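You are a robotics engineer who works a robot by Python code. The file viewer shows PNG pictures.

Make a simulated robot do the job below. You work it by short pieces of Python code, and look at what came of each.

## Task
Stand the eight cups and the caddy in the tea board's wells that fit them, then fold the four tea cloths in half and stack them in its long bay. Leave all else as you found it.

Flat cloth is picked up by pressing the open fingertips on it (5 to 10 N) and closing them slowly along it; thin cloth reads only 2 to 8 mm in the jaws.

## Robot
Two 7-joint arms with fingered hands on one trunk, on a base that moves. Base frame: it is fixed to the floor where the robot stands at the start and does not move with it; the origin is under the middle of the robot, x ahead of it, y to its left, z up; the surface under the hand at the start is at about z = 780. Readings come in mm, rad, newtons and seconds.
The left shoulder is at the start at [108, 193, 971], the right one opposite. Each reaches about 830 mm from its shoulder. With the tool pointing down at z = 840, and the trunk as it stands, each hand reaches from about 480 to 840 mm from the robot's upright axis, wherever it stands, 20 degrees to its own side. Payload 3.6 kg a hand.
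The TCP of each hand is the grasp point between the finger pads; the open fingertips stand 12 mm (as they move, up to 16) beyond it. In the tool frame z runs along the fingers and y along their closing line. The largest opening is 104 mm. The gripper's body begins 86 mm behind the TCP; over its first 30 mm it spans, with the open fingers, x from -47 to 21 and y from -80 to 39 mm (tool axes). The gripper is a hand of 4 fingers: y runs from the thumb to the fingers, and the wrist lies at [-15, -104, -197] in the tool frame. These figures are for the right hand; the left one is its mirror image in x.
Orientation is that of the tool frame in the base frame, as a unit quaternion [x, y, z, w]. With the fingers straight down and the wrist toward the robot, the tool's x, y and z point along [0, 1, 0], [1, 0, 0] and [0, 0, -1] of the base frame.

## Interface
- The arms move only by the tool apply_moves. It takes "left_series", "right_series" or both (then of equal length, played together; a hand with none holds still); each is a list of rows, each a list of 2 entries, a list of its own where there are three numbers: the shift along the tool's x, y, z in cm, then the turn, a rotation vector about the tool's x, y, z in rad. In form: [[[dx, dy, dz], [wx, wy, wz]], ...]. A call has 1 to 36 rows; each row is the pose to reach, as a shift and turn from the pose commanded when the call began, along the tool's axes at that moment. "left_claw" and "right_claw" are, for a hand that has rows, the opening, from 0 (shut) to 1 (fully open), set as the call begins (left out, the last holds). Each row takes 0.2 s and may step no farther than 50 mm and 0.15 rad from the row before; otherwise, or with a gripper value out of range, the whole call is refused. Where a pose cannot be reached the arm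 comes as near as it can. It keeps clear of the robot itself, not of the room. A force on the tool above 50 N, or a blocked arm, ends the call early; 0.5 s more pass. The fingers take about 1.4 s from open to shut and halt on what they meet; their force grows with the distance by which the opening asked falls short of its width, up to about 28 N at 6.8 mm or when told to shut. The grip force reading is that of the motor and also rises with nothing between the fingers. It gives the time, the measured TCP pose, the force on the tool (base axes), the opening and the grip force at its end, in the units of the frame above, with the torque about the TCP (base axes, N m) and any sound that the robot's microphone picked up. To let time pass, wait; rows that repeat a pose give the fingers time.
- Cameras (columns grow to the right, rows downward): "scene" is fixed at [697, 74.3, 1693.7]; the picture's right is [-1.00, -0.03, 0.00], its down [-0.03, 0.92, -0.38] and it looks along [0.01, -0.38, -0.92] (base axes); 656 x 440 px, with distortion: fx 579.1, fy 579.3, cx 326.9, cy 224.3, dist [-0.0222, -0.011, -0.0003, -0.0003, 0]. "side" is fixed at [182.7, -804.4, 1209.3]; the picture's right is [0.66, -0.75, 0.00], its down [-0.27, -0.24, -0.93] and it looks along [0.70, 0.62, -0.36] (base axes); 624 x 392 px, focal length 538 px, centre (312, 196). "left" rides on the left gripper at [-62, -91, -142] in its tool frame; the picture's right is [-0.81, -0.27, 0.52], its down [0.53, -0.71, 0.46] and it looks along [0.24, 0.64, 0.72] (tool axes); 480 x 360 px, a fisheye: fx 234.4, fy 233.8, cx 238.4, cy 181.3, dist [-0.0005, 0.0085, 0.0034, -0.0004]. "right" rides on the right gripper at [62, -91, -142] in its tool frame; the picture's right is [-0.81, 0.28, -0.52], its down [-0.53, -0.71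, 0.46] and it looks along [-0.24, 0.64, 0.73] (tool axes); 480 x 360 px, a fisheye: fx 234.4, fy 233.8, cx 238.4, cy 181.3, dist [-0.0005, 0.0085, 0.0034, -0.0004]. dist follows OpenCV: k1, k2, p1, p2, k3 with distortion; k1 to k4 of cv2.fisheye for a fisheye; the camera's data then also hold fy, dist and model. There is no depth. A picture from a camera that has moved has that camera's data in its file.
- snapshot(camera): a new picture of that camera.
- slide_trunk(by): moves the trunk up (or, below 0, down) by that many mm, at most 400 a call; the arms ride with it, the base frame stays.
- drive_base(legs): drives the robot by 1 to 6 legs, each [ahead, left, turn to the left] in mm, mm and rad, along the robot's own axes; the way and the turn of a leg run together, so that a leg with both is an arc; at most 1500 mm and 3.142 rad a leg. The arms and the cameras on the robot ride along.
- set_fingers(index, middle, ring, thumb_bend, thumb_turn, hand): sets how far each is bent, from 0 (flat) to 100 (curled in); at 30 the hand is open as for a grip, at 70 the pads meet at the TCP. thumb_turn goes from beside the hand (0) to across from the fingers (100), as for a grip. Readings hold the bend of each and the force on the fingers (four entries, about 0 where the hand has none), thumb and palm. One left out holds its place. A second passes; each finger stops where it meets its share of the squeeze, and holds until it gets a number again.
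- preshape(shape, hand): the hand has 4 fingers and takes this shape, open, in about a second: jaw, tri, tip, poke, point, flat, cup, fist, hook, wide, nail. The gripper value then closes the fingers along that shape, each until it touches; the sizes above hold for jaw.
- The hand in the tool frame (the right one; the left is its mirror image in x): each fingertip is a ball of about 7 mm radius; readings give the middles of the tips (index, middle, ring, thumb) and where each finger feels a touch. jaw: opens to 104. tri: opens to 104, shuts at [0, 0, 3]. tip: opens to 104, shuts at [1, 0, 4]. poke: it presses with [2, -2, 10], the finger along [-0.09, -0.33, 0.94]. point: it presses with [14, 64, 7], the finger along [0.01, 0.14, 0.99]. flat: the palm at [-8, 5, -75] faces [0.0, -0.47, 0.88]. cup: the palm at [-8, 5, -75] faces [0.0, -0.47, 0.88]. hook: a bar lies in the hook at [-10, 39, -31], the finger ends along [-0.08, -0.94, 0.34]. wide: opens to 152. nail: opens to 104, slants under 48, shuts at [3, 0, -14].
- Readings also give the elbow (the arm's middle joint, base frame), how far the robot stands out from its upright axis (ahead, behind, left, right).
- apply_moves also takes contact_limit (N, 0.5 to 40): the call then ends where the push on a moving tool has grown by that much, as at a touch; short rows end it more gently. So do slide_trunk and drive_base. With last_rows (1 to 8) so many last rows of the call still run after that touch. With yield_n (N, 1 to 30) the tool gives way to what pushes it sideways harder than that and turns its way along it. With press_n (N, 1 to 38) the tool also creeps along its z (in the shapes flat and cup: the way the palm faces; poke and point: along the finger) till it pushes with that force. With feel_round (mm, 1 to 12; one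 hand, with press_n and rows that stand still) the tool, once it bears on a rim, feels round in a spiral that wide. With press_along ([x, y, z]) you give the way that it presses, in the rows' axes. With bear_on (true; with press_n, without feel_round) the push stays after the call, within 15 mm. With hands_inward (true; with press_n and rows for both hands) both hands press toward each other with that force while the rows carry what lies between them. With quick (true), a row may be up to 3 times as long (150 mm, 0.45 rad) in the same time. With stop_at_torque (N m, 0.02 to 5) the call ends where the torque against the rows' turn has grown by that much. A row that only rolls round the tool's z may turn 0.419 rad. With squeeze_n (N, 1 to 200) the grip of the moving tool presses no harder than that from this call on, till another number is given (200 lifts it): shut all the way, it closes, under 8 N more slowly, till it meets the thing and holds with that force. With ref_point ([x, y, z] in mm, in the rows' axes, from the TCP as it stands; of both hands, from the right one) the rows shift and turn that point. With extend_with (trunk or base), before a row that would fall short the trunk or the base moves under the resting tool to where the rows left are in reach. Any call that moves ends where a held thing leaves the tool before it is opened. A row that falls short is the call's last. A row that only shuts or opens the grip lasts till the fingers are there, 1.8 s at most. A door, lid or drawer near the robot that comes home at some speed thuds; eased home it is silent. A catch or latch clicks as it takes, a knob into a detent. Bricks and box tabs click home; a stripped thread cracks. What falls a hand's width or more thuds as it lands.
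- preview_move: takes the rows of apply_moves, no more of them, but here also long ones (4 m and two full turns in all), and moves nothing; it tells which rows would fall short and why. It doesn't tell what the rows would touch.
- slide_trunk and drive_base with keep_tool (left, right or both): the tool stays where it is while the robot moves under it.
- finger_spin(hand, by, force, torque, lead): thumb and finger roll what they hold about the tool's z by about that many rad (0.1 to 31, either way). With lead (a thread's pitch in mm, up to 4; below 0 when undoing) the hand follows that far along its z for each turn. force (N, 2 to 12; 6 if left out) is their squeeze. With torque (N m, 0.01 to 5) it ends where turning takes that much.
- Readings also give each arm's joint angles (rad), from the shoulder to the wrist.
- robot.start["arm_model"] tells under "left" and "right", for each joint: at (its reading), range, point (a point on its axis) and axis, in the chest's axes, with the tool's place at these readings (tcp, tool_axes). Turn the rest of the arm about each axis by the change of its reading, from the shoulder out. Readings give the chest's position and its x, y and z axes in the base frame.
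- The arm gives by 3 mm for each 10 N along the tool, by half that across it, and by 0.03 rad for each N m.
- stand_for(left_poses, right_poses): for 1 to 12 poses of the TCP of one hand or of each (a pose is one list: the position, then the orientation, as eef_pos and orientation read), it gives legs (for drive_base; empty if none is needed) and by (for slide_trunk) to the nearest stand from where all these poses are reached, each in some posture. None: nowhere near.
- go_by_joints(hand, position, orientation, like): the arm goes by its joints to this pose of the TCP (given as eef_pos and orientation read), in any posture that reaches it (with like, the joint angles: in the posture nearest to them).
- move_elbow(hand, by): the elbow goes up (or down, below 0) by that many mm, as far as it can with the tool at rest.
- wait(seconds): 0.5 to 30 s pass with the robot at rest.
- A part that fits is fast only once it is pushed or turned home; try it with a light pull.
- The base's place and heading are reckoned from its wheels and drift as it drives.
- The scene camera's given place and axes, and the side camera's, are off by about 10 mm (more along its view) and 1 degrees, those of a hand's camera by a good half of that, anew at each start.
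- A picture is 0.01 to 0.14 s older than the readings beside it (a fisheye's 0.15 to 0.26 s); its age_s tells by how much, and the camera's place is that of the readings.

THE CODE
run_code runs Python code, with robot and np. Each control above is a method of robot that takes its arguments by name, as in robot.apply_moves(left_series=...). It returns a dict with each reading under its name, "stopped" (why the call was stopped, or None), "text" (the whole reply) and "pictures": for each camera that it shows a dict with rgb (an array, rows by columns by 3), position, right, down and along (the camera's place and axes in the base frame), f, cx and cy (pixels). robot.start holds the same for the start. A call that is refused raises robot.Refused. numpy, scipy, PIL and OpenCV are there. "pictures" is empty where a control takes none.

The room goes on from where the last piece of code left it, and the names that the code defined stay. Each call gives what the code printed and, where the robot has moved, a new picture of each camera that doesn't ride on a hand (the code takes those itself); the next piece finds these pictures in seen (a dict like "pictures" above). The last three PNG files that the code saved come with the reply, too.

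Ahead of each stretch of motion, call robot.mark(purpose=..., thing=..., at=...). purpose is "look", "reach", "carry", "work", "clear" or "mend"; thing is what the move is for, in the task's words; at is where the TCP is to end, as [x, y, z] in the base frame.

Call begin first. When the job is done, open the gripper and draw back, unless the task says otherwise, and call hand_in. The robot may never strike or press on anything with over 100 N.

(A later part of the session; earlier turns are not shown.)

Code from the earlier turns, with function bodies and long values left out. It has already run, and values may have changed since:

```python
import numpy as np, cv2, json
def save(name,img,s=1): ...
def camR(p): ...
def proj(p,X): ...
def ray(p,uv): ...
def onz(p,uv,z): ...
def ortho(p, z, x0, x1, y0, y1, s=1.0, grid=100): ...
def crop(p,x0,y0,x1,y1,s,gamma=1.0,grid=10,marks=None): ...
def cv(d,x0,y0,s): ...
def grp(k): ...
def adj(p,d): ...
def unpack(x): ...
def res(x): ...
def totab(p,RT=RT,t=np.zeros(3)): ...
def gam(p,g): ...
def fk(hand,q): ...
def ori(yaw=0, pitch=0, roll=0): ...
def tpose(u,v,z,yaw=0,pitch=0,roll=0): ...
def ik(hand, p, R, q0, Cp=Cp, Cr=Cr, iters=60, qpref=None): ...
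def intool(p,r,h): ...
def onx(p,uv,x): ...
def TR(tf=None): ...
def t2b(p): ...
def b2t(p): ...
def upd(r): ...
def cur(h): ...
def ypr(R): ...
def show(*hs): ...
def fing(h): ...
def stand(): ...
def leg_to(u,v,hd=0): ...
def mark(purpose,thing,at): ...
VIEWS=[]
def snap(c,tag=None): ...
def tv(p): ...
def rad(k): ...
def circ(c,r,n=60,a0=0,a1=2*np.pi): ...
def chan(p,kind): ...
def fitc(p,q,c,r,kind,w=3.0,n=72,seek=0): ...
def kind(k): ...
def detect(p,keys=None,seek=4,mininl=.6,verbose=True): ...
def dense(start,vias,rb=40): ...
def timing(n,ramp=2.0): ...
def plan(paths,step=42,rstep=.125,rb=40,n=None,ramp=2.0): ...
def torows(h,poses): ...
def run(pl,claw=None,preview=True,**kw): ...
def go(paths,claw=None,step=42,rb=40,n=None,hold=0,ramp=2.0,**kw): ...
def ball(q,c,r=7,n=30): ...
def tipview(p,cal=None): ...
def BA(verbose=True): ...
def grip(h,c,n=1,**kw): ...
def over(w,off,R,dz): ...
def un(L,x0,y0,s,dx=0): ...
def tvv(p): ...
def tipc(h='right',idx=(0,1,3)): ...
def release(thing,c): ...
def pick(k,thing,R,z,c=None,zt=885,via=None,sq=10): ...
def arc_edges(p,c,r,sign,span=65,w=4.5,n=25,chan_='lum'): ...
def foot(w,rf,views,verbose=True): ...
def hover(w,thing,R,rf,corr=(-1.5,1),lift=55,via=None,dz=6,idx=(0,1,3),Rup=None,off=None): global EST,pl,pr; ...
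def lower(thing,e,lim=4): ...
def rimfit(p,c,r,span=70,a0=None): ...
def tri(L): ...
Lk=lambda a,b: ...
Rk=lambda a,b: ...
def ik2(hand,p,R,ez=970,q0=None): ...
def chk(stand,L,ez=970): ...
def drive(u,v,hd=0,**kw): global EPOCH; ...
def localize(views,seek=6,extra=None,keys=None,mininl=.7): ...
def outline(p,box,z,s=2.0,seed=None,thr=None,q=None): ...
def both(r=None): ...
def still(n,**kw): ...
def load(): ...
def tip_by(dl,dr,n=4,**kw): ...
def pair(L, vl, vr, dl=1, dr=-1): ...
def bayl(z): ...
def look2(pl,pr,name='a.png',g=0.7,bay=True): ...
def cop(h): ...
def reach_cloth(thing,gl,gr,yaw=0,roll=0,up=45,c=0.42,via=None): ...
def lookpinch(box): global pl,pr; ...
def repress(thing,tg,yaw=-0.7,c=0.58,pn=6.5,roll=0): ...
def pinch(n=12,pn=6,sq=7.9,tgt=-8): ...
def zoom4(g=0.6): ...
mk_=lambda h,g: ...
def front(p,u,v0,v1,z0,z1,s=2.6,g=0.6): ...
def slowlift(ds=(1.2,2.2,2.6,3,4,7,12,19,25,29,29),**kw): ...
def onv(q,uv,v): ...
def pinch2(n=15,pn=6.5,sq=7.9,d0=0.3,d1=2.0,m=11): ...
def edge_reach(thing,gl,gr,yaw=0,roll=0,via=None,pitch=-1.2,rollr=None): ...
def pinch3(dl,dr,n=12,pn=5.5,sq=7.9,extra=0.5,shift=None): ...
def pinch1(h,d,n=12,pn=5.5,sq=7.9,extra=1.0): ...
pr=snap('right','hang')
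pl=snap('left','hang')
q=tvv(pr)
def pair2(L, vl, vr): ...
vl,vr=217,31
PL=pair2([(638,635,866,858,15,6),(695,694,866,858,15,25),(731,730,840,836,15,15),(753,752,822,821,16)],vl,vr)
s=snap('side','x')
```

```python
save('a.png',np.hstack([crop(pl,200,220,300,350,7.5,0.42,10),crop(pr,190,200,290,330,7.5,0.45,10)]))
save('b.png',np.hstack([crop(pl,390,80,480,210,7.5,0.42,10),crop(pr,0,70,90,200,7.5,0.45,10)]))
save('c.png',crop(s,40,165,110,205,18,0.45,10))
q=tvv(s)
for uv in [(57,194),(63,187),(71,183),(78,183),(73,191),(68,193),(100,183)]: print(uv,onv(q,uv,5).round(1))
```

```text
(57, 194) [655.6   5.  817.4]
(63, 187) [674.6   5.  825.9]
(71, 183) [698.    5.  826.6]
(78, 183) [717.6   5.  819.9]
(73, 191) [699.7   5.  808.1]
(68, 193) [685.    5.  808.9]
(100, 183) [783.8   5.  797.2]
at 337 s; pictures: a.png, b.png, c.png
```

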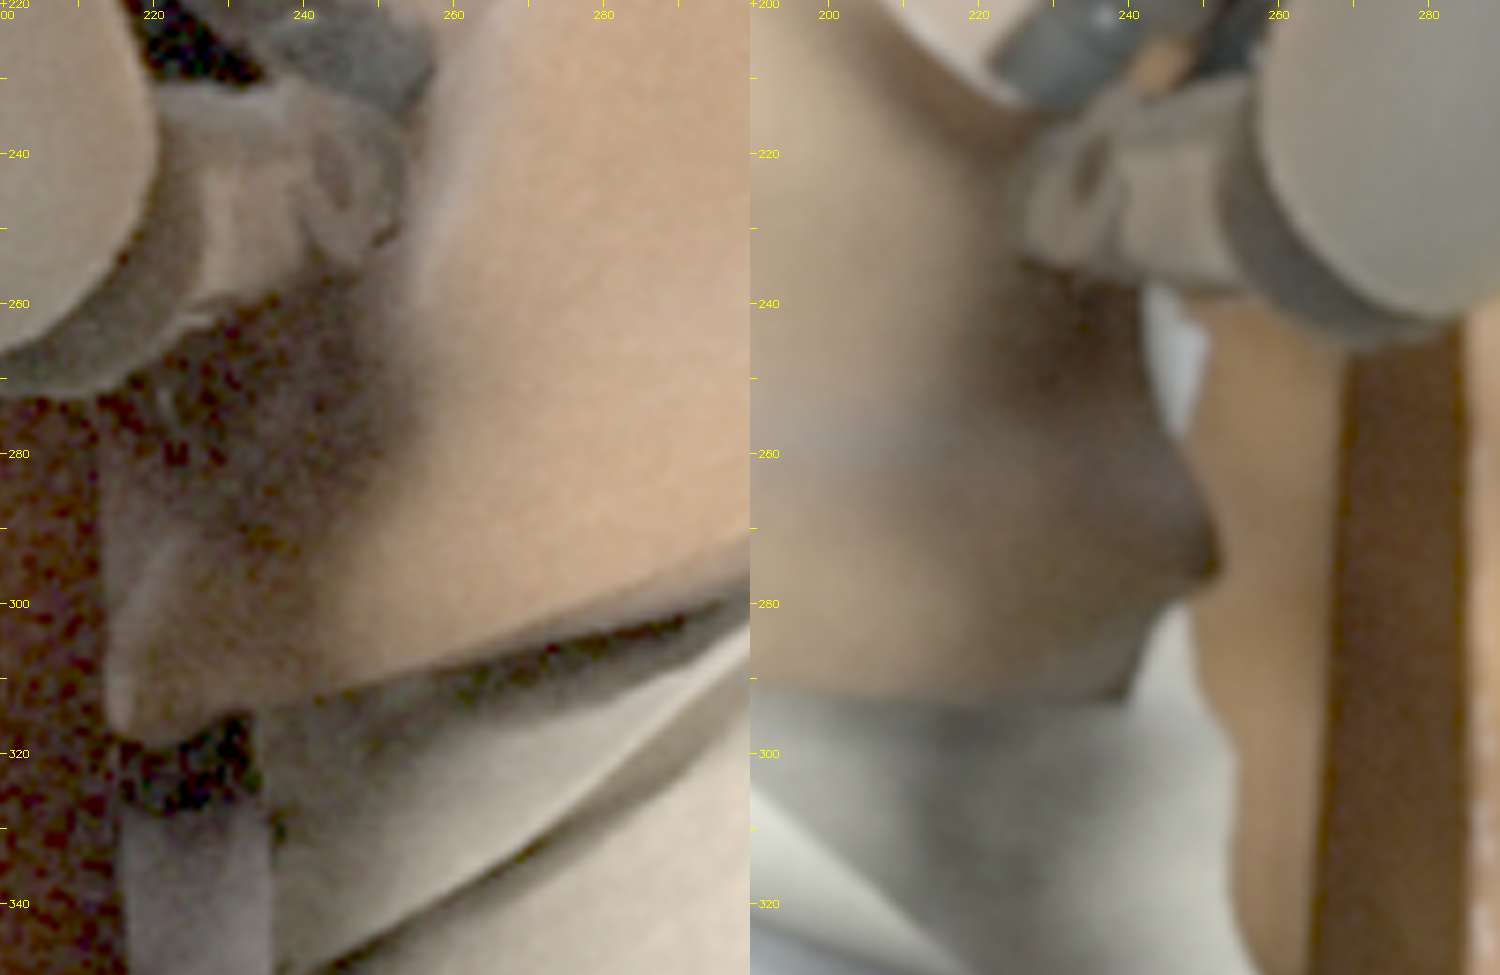

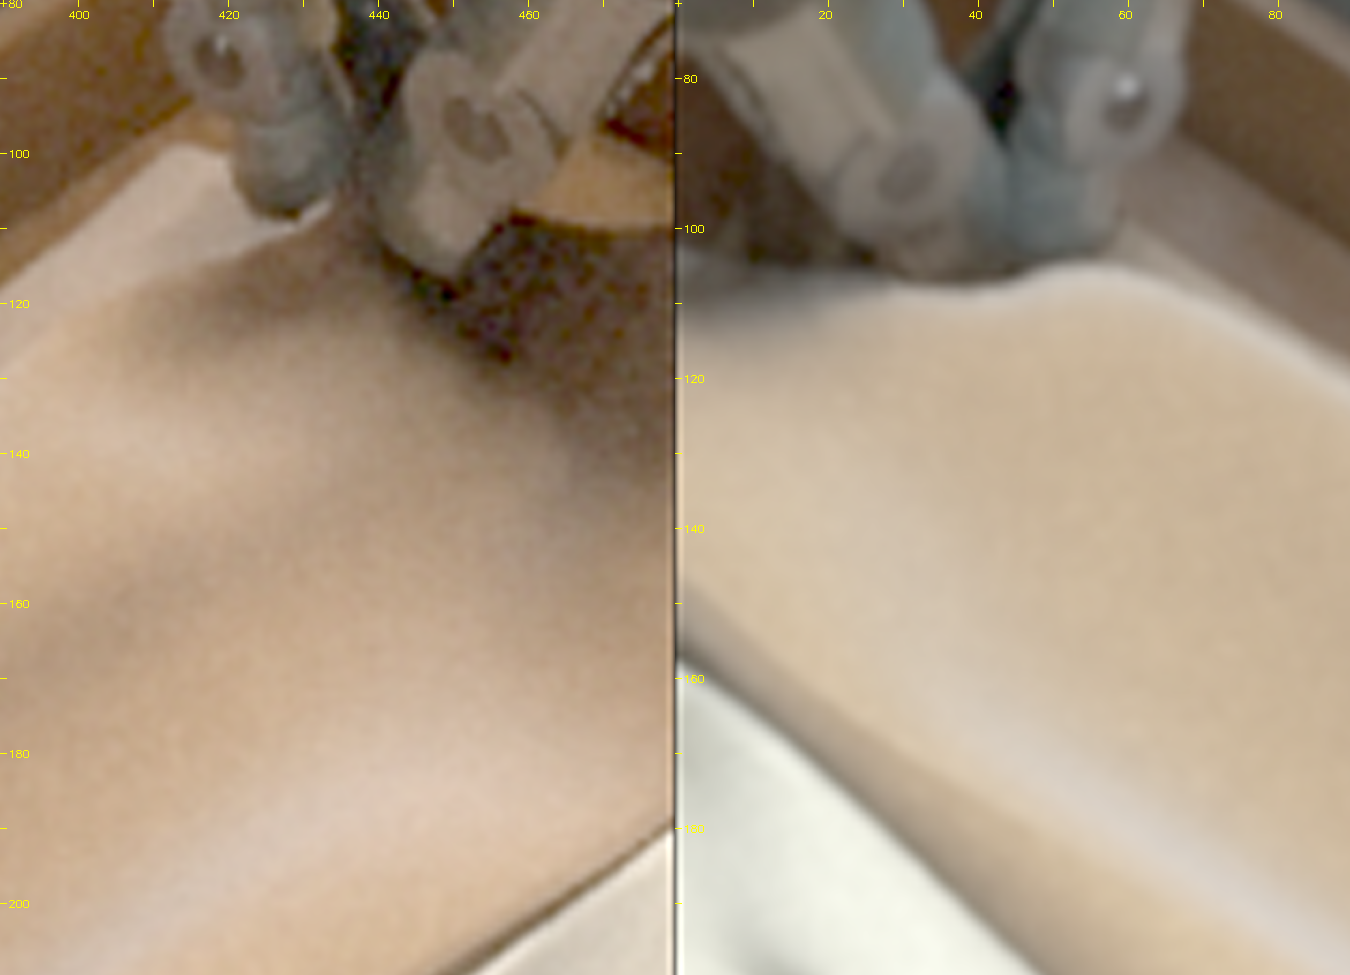

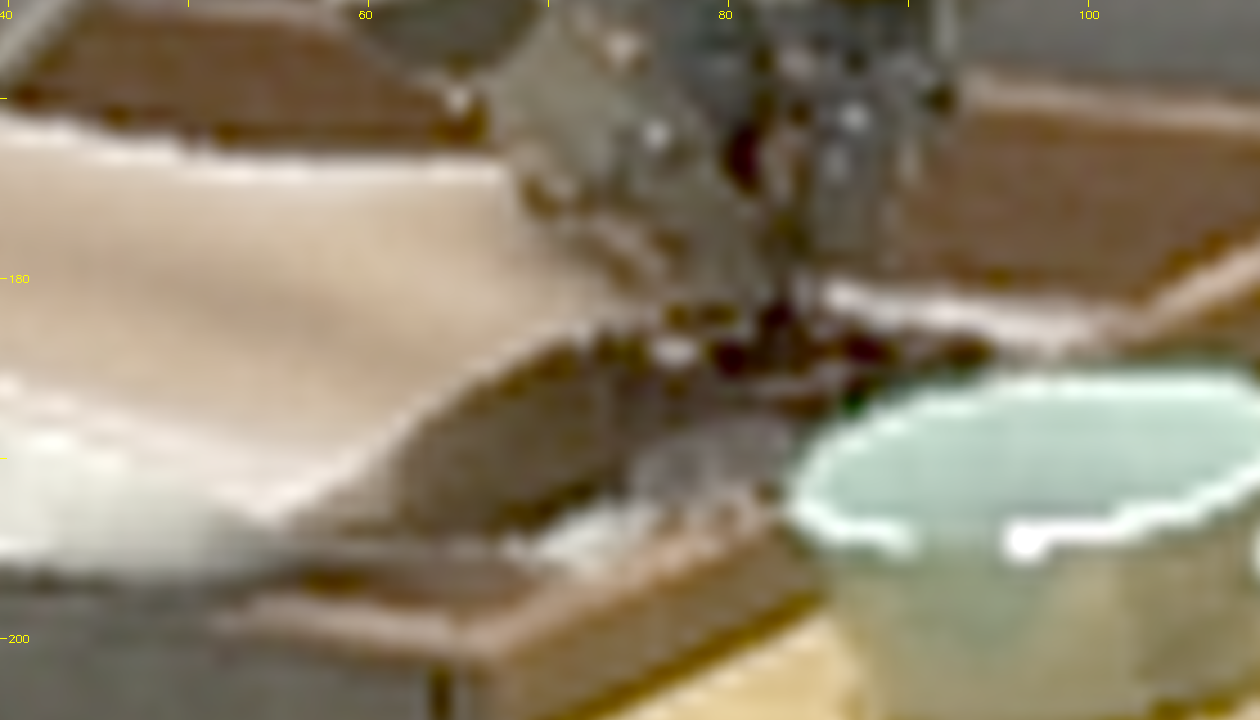

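```python
mark('work','orange tea cloth',[778,vr,818])
go(pair2([(783,778,819,818,22)],vl,vr),step=8,ramp=1.5,hold=1); both()
lookpinch((620,860,-40,290))
s=snap('side','x'); save('c.png',crop(s,15,130,135,215,10,0.6,10))
```

```text
left t=338.8 [782.6 217.8 819.2] [ 0.1 21.8 -0.1] F [-0.1 -0.1 -0.3] gap 0.0 grip 8.1 elbow [340. 329. 939.] q [ 2.07  0.51 -1.24  0.99  0.76 -0.78  0.65]
right t=338.8 [778.   31.2 818. ] [-0.2 21.8  0.2] F [-0.2  0.1  0.1] gap 0.0 grip 7.8 elbow [ 368. -145.  962.] q [ 2.18 -0.03 -1.46  0.66  0.63 -0.86  1.  ]
left tri tips [[-7.8, -2.0, 3.1], [9.0, 3.0, 3.2], [24.8, -5.0, -65.5], [-0.8, -9.0, 2.4]] bend [71.0, 71.0, 100.0, 68.0, 100.0] ff [0.0, 0.0, 0.0, 0.0, 0.0, 0.0] {'left_touch': [[-11.6, 30.0, 11.8], [9.0, 50.3, -8.9], None, None]}
right tri tips [[9.6, 5.8, 5.2], [-9.8, 6.2, 3.9], [-25.1, -4.3, -66.3], [1.2, -5.4, 2.9]] bend [69.0, 70.0, 100.0, 70.0, 100.0] ff [0.0, 0.0, 0.1, 0.1, 0.0, 0.0] {'right_touch': [None, [-12.7, 28.8, 11.8], None, None]}
at 339 s; pictures: scene, side, a.png, b.png, c.png
```

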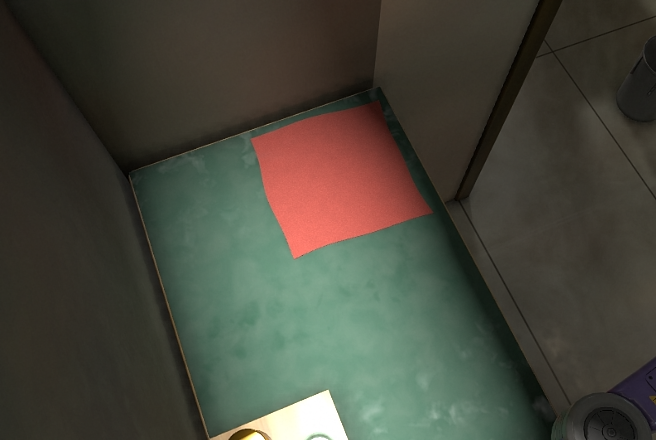

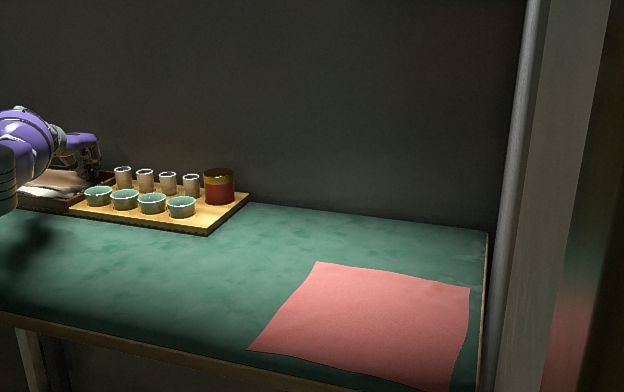

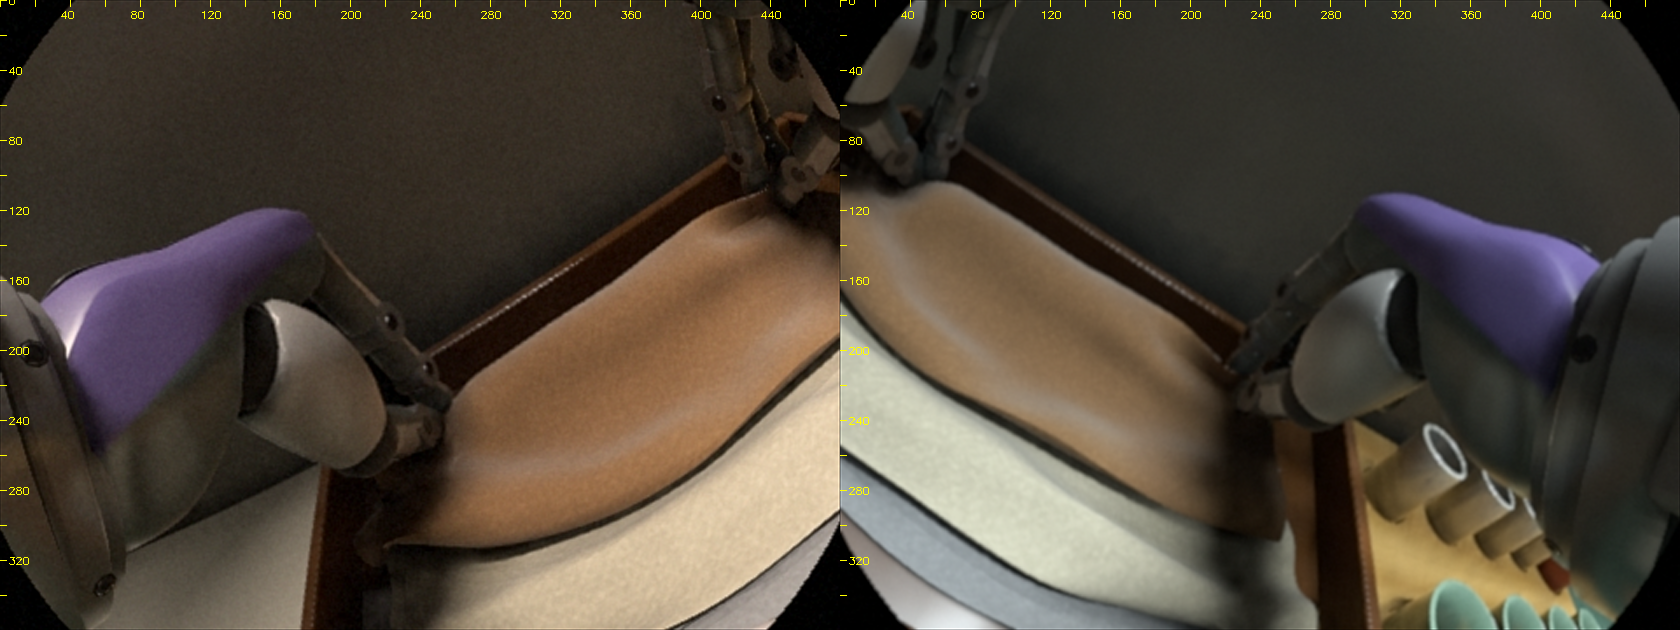

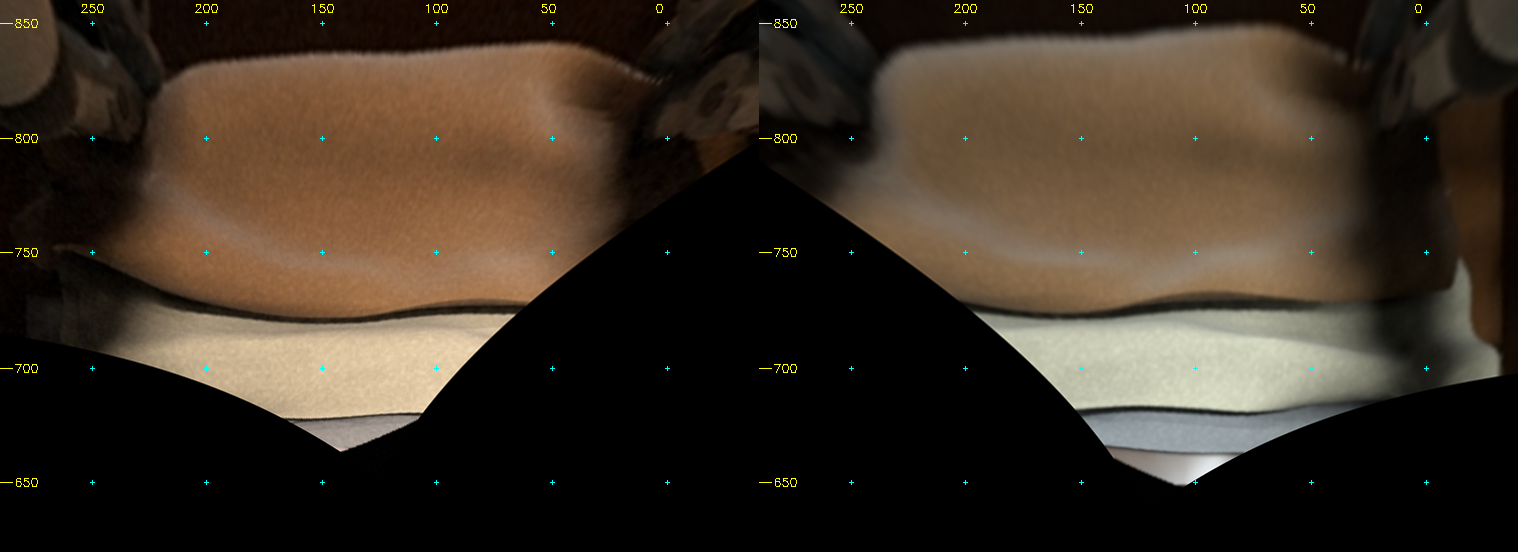

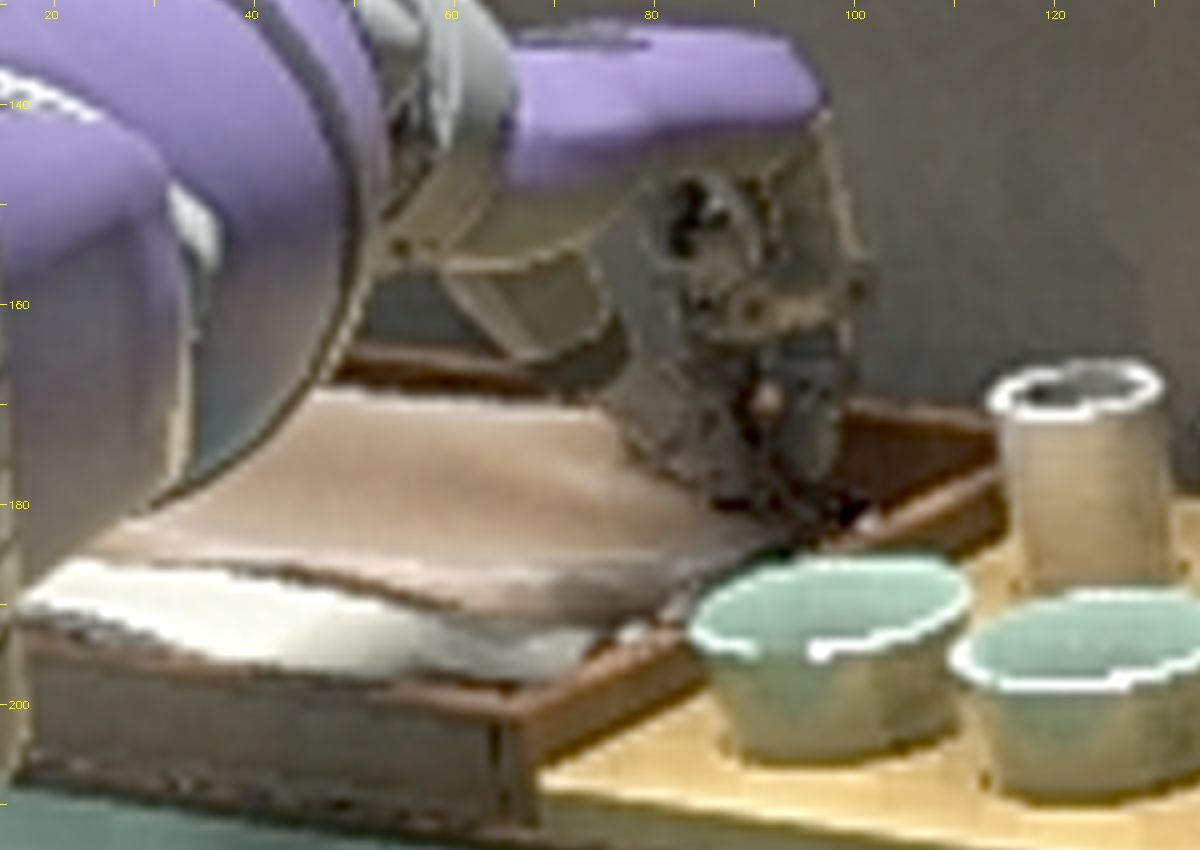

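```python
mark('clear','orange tea cloth',[700,12,900])
go(pair2([(781,776,825,824,22)],vl,vr),step=4,ramp=1,claw={'left':.28,'right':.28},squeeze_n=14)
go({'left':[(np.array([778,vl,872.]),ori(0,22),30),(np.array([690,200,905.]),ori(0,10))],'right':[(np.array([773,vr,872.]),ori(0,22),30),(np.array([690,5,905.]),ori(0,10))]},step=28,ramp=2,hold=1); both()
pr=snap('right','bay'); pl=snap('left','bay'); look2(pl,pr,bay=False,g=0.6)
save('b.png',np.hstack([ortho(gam(tv(p),.7),800,630,850,-40,290,2.5,50) for p in (pl,pr)]))
s=snap('side','x'); save('c.png',crop(s,0,130,135,215,10,0.6,10))
```

```text
left t=341.8 [689.6 200.3 904.5] [ 0.1 10.1 -0. ] F [ 0.1 -0.4 -0.2] gap 28.2 grip 0.1 elbow [323. 366. 987.] q [ 2.24  0.64 -1.21  1.35  0.97 -1.26  0.68]
right t=341.8 [689.6   5.5 904.8] [ 0.2 10.3  0. ] F [ 0.1 -0.3 -0.1] gap 29.0 grip 0.1 elbow [ 367. -223. 1012.] q [ 2.34  0.22 -1.37  1.16  0.89 -1.32  0.96]
left tri tips [[-8.9, 22.7, 4.1], [9.2, 21.5, 3.9], [24.9, -7.8, -55.1], [0.0, -21.9, 2.4]] bend [58.0, 59.0, 95.0, 60.0, 100.0] ff [0.0, 0.0, 0.0, 0.0, 0.0, 0.1] {'left_touch': [[-11.6, 30.0, 11.8], [9.0, 50.3, -8.9], None, None]}
right tri tips [[7.7, 22.6, 3.6], [-9.9, 21.6, 3.9], [-24.6, -6.9, -55.0], [0.2, -22.6, 2.9]] bend [58.0, 58.0, 95.0, 59.0, 100.0] ff [0.1, 0.0, 0.1, 0.0, 0.1, 0.0] {'right_touch': [None, [-12.7, 28.8, 11.8], None, None]}
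at 342 s; pictures: scene, side, a.png, b.png, c.png
```

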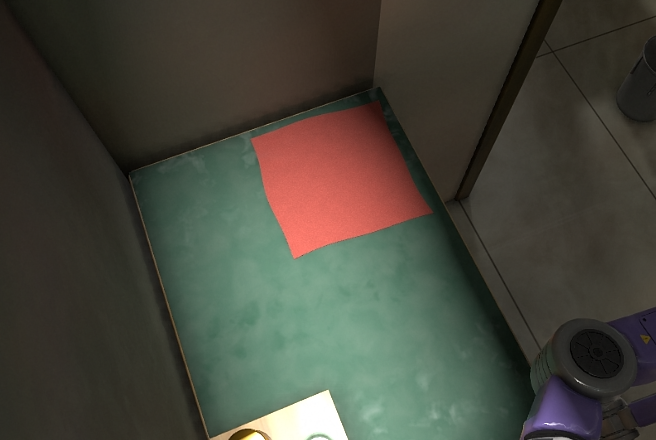

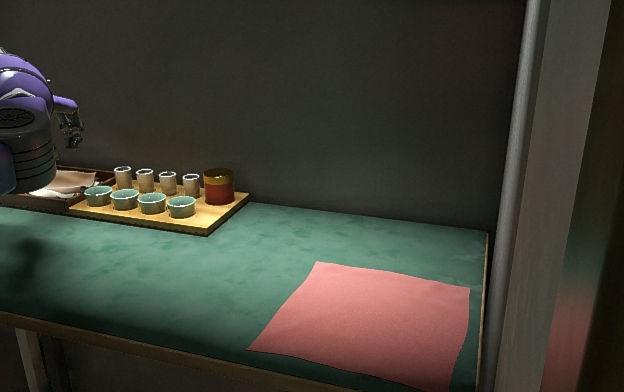

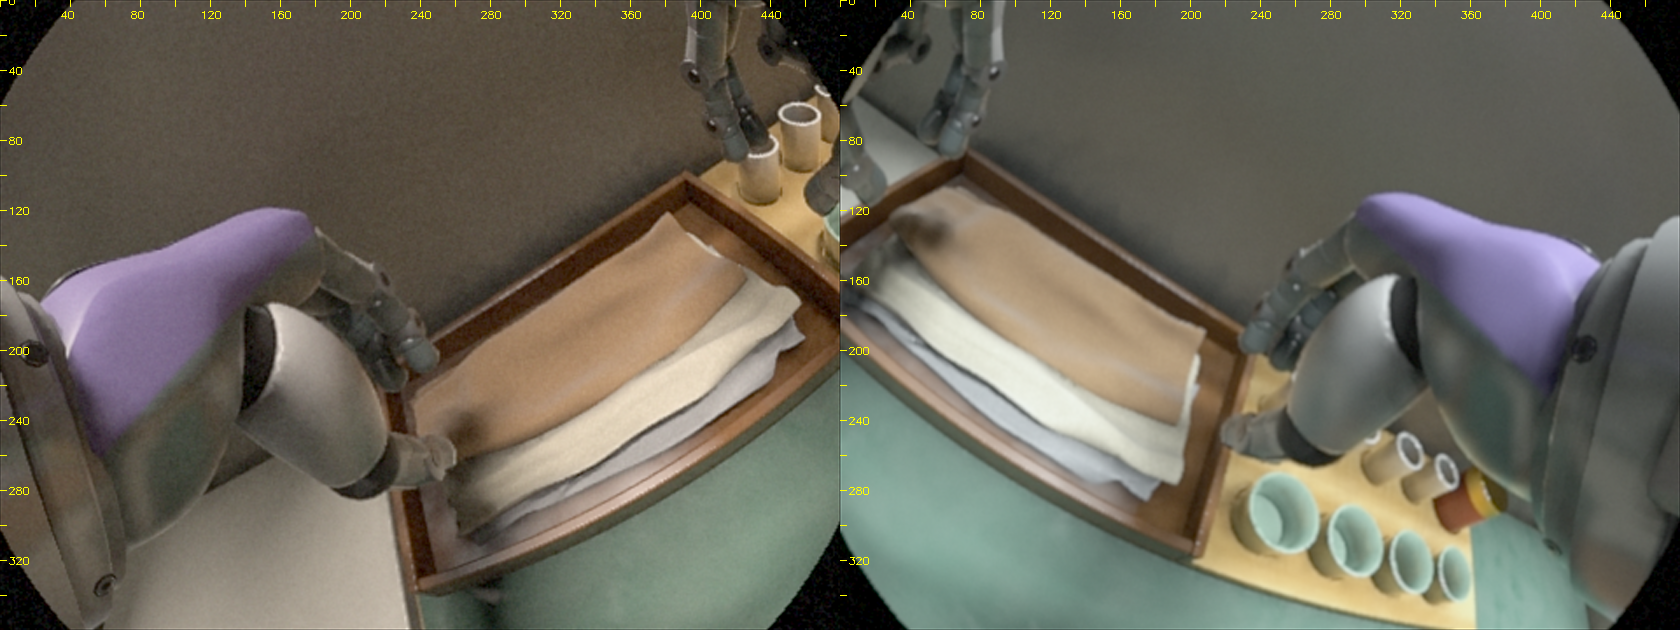

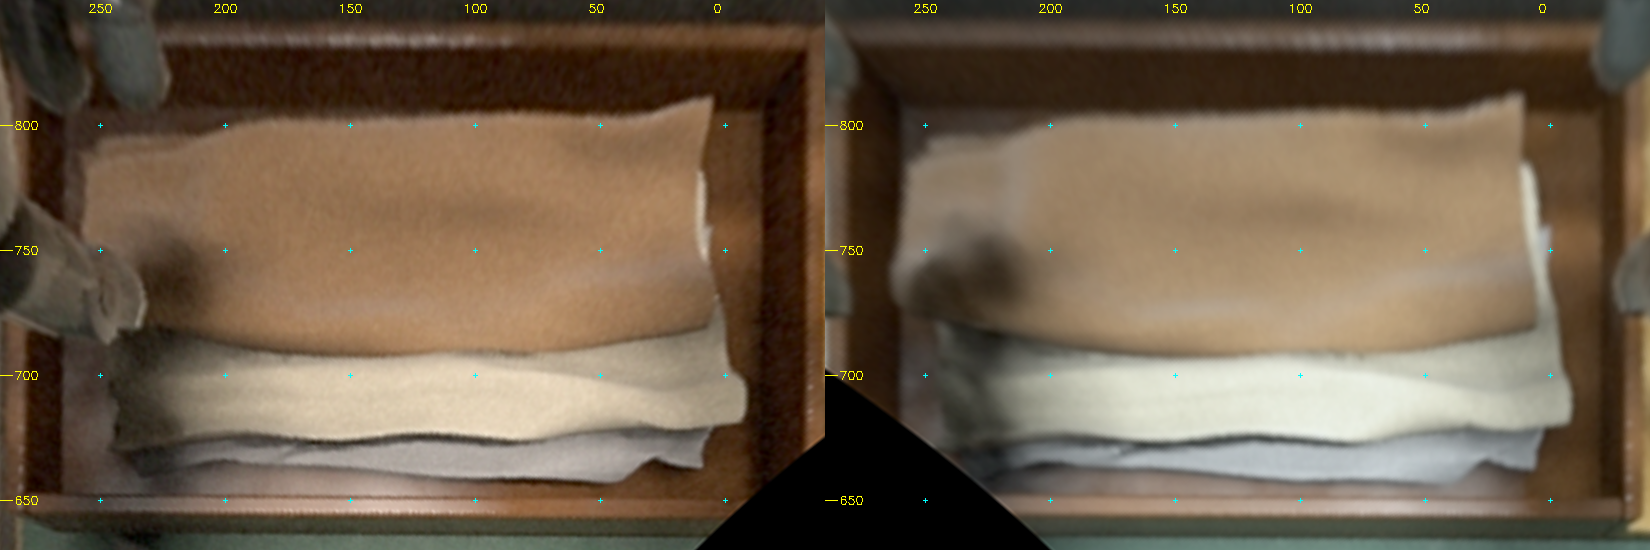

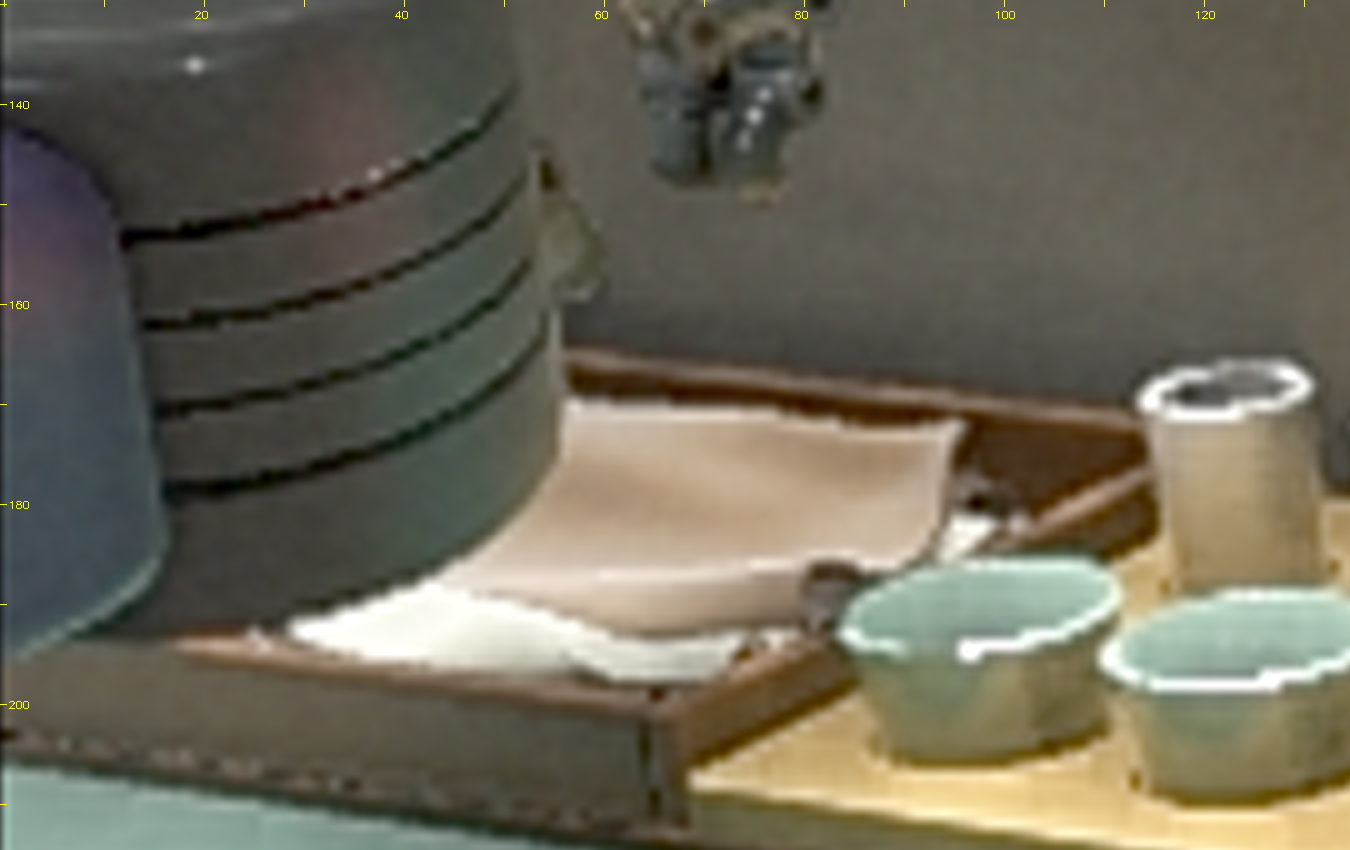

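```python
S=[snap('side','x') for _ in range(6)]
sm=dict(S[0]); sm['rgb']=np.mean([p['rgb'] for p in S],0).astype(np.uint8)
save('c.png',crop(sm,65,160,115,200,26,0.45,5))
save('a.png',np.hstack([crop(pl,360,110,450,200,9,0.55,10),crop(pr,150,170,240,260,9,0.6,10)]))
save('b.png',np.hstack([crop(pl,220,200,290,290,9,0.45,10),crop(pr,10,90,100,180,9,0.5,10)]))
```

```text
at 342 s; pictures: c.png, a.png, b.png
```

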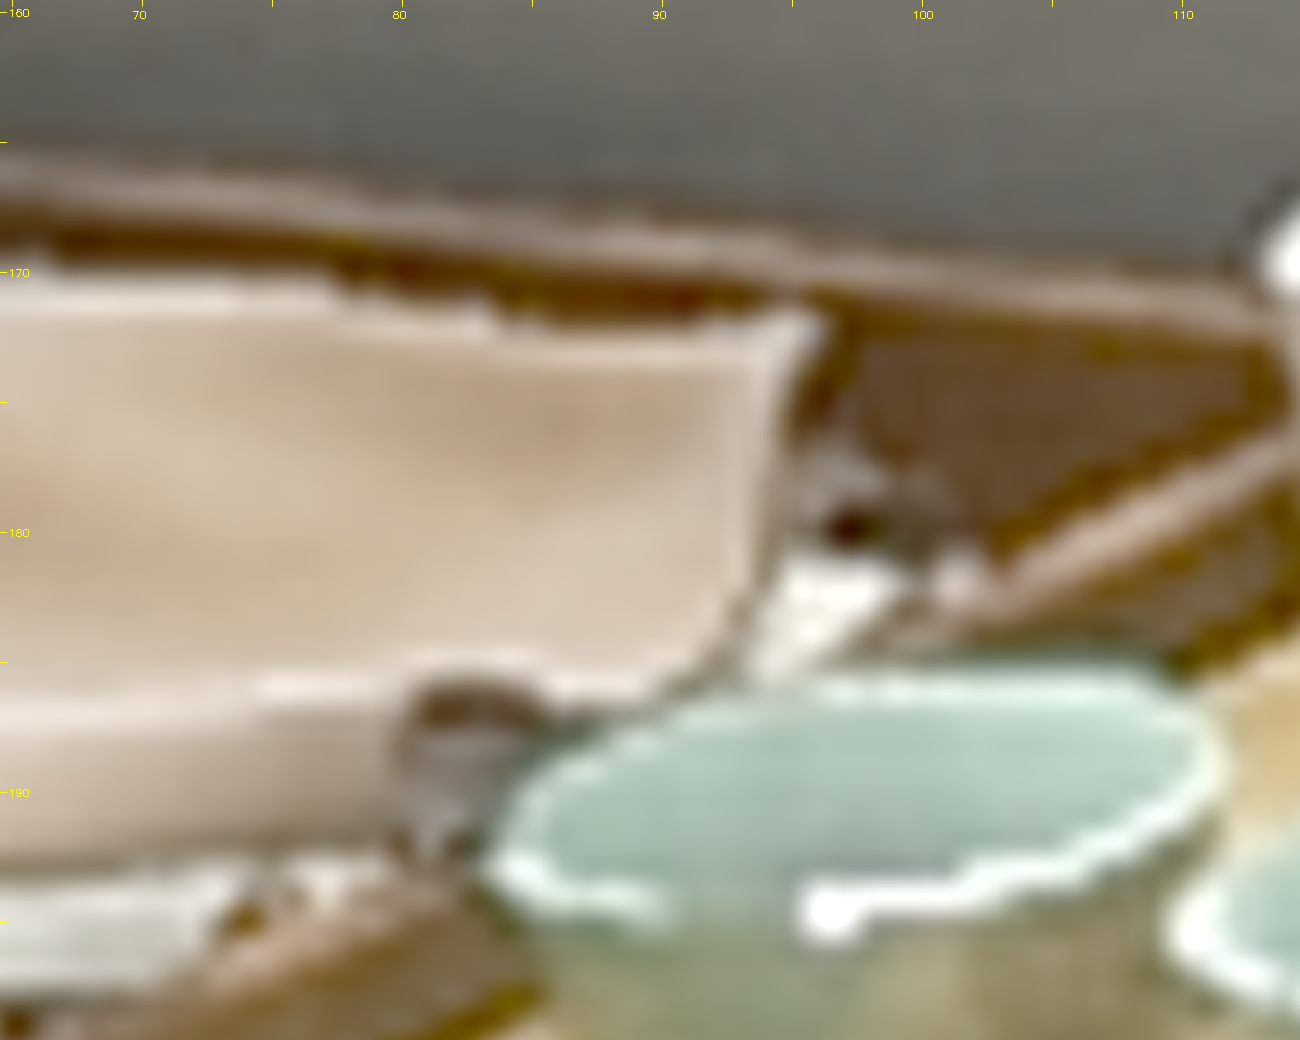

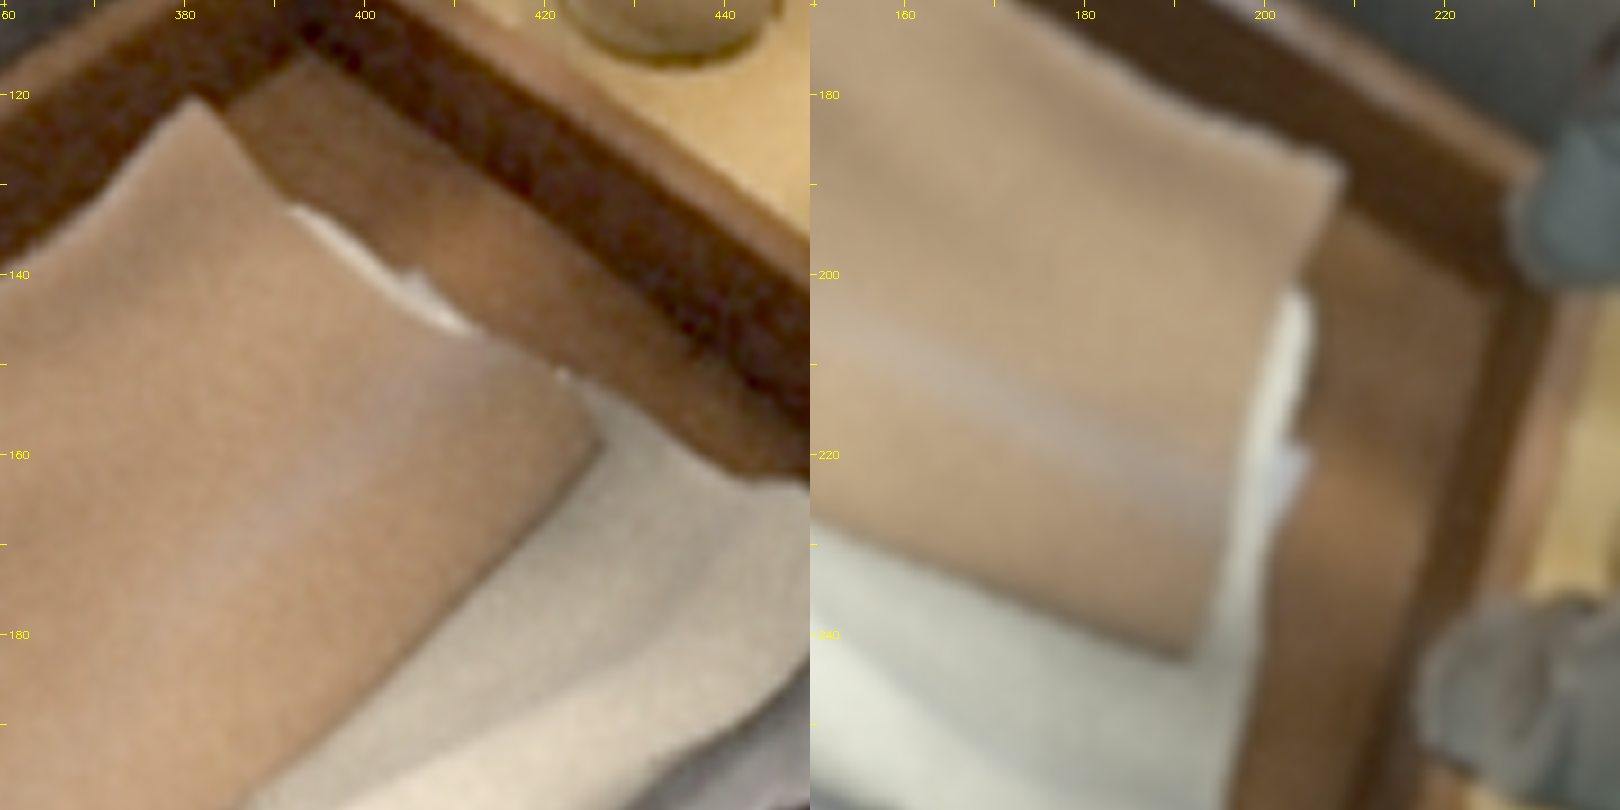

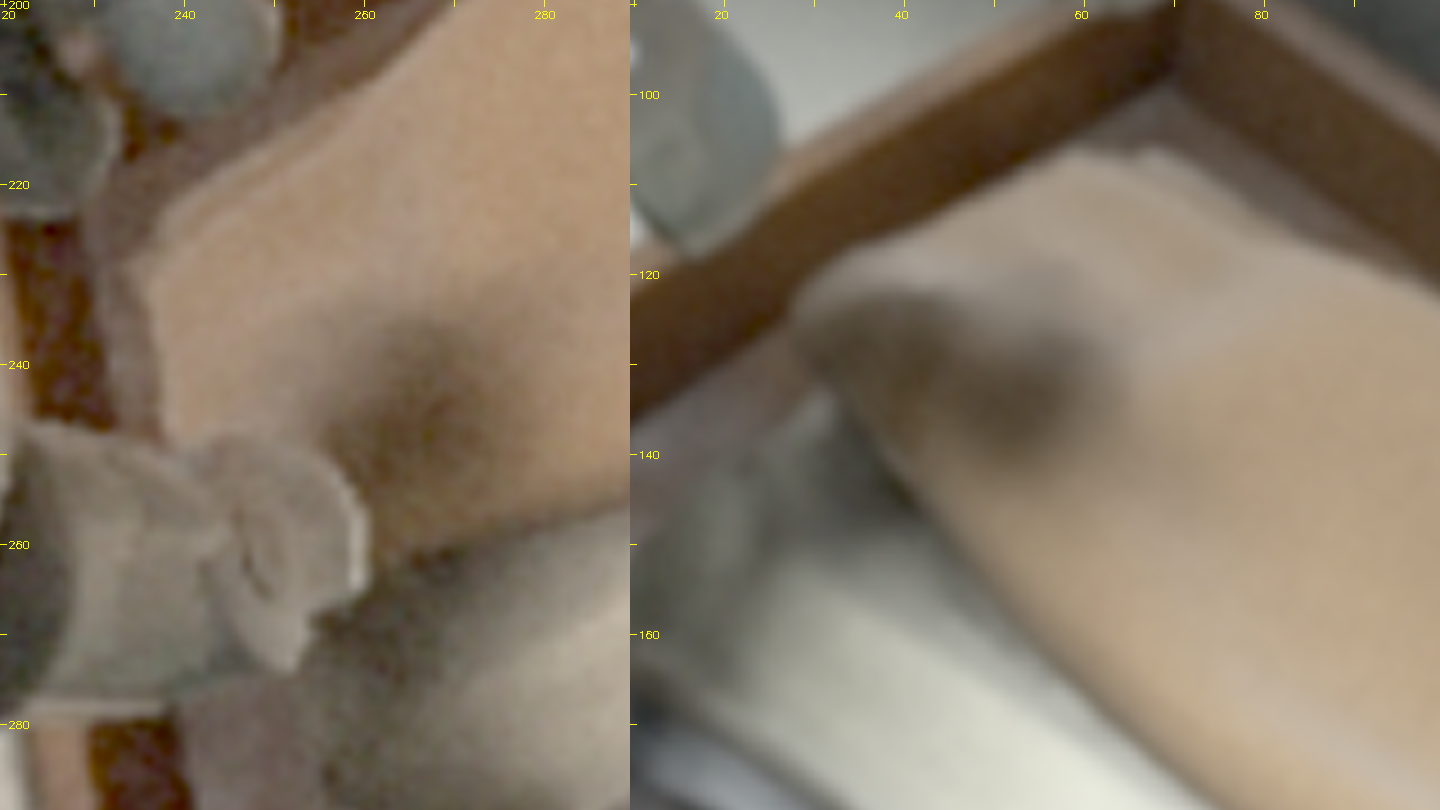

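```python
print('top corner',tri([(sm,(96,171.8)),(pl,(381,120.5)),(pr,(208.5,188.5))]).round(1), tri([(pl,(381,120.5)),(pr,(208.5,188.5))]).round(1))
print('nose',tri([(sm,(79.8,190)),(pl,(426,158.5)),(pr,(191,243))]).round(1), tri([(pl,(426,158.5)),(pr,(191,243))]).round(1))
q=tvv(sm)
for uv in [(79.8,189),(82,185.5),(85,186.5),(90,186),(93,183),(94.3,177),(96,171.8),(81,192.5),(97,177),(101.5,182),(96,181)]: print(uv,onv(q,uv,14).round(1))
print('left top corner',tri([(pl,(234,228)),(pr,(57,106))]).round(1),'left lower',tri([(pl,(238,222.5)),(pr,(68,106))]).round(1))
```

```text
top corner [790.7  17.  820.2] [794.6  15.4 816.4]
nose [719.7   7.  801.4] [722.2   5.2 795.7]
(79.8, 189) [729.6  14.  801. ]
(82, 185.5) [737.7  14.  806.2]
(85, 186.5) [746.1  14.  801. ]
(90, 186) [761.4  14.  796.8]
(93, 183) [772.1  14.  800.2]
(94.3, 177) [779.2  14.  812.1]
(96, 171.8) [787.1  14.  821.8]
(81, 192.5) [731.3  14.  792.3]
(97, 177) [787.7  14.  809.2]
(101.5, 182) [799.6  14.  793.2]
(96, 181) [782.5  14.  801.4]
left top corner [772.9 248.4 814.4] left lower [796.5 249.9 798.2]
at 342 s; pictures: none, as the robot has not moved
```

```python
sides=[(i,p) for i,p in enumerate(VIEWS) if p['cam']=='side']
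print([i for i,p in sides])
ref=np.mean([VIEWS[i]['rgb'] for i,p in sides if 165<i<190 and p['tag']=='x'][:0] or [VIEWS[156]['rgb']],0)
S+= [snap('side','x') for _ in range(10)]
cu=np.mean([p['rgb'] for p in S],0)
def big(im,g=0.5,k=1.0):
    a=im[164:190,86:112]; a=np.clip(255*(a/255*k)**g,0,255).astype(np.uint8)
    return cv2.resize(a,None,fx=20,fy=20,interpolation=cv2.INTER_NEAREST)
d=np.clip(128+(cu-ref)*6,0,255)
save('a.png',np.hstack([big(cu,0.6,2.5),big(ref,0.6,2.5),big(d,1)]))
```

```text
[1, 49, 68, 79, 114, 129, 132, 139, 142, 147, 150, 153, 156, 165, 176, 185, 188, 193, 196, 199, 200, 201, 202, 203, 204, 205]
at 342 s; pictures: a.png
```

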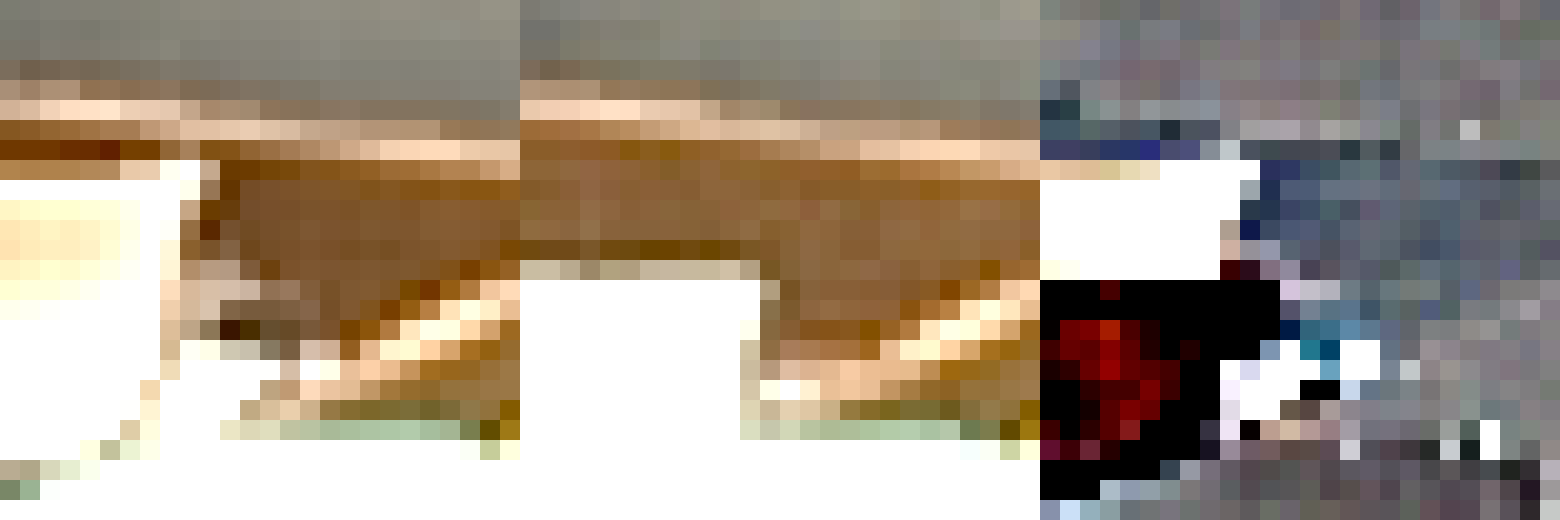

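```python
mark('reach','orange tea cloth',[690,40,850])
go({'left':[(np.array([640,290,975.]),ori(0,10),40),(np.array([560,330,1010.]),ori(0,10))]},step=42,ramp=2)
upd(robot.preshape(shape='flat',hand='right')); show(); fing('right')
pr=snap('right','flat'); s=snap('side','x'); pl=snap('left','flat')
save('c.png',crop(s,0,70,160,215,8,0.6,10)); look2(pl,pr,bay=False,g=0.6)
```

```text
left t=344.6 [ 560.1  330.7 1009.1] [ 0.1 10.1 -0. ] F [ 0.2 -0.1 -0.2] gap 28.2 grip 0.0 elbow [ 221.  466. 1016.] q [ 2.38  1.09 -1.06  1.68  1.26 -1.48  0.53]
right t=344.6 [689.8   5.6 904.8] [ 0.2 10.3  0. ] F [-0.  -0.1 -0.1] gap 96.0 grip 0.1 elbow [ 367. -222. 1013.] q [ 2.34  0.21 -1.37  1.16  0.89 -1.31  0.96]
right flat tips [[11.9, 93.3, -21.9], [-9.6, 100.2, -13.1], [-31.7, 89.3, -16.1], [43.8, 54.5, -46.3]] bend [2.0, 4.0, 8.0, 33.0, 18.0] ff [0.0, 0.0, 0.1, 0.1, 0.0, 0.1] {'right_touch': [None, [-12.7, 28.8, 11.8], None, None]}
at 345 s; pictures: scene, side, c.png, a.png
```

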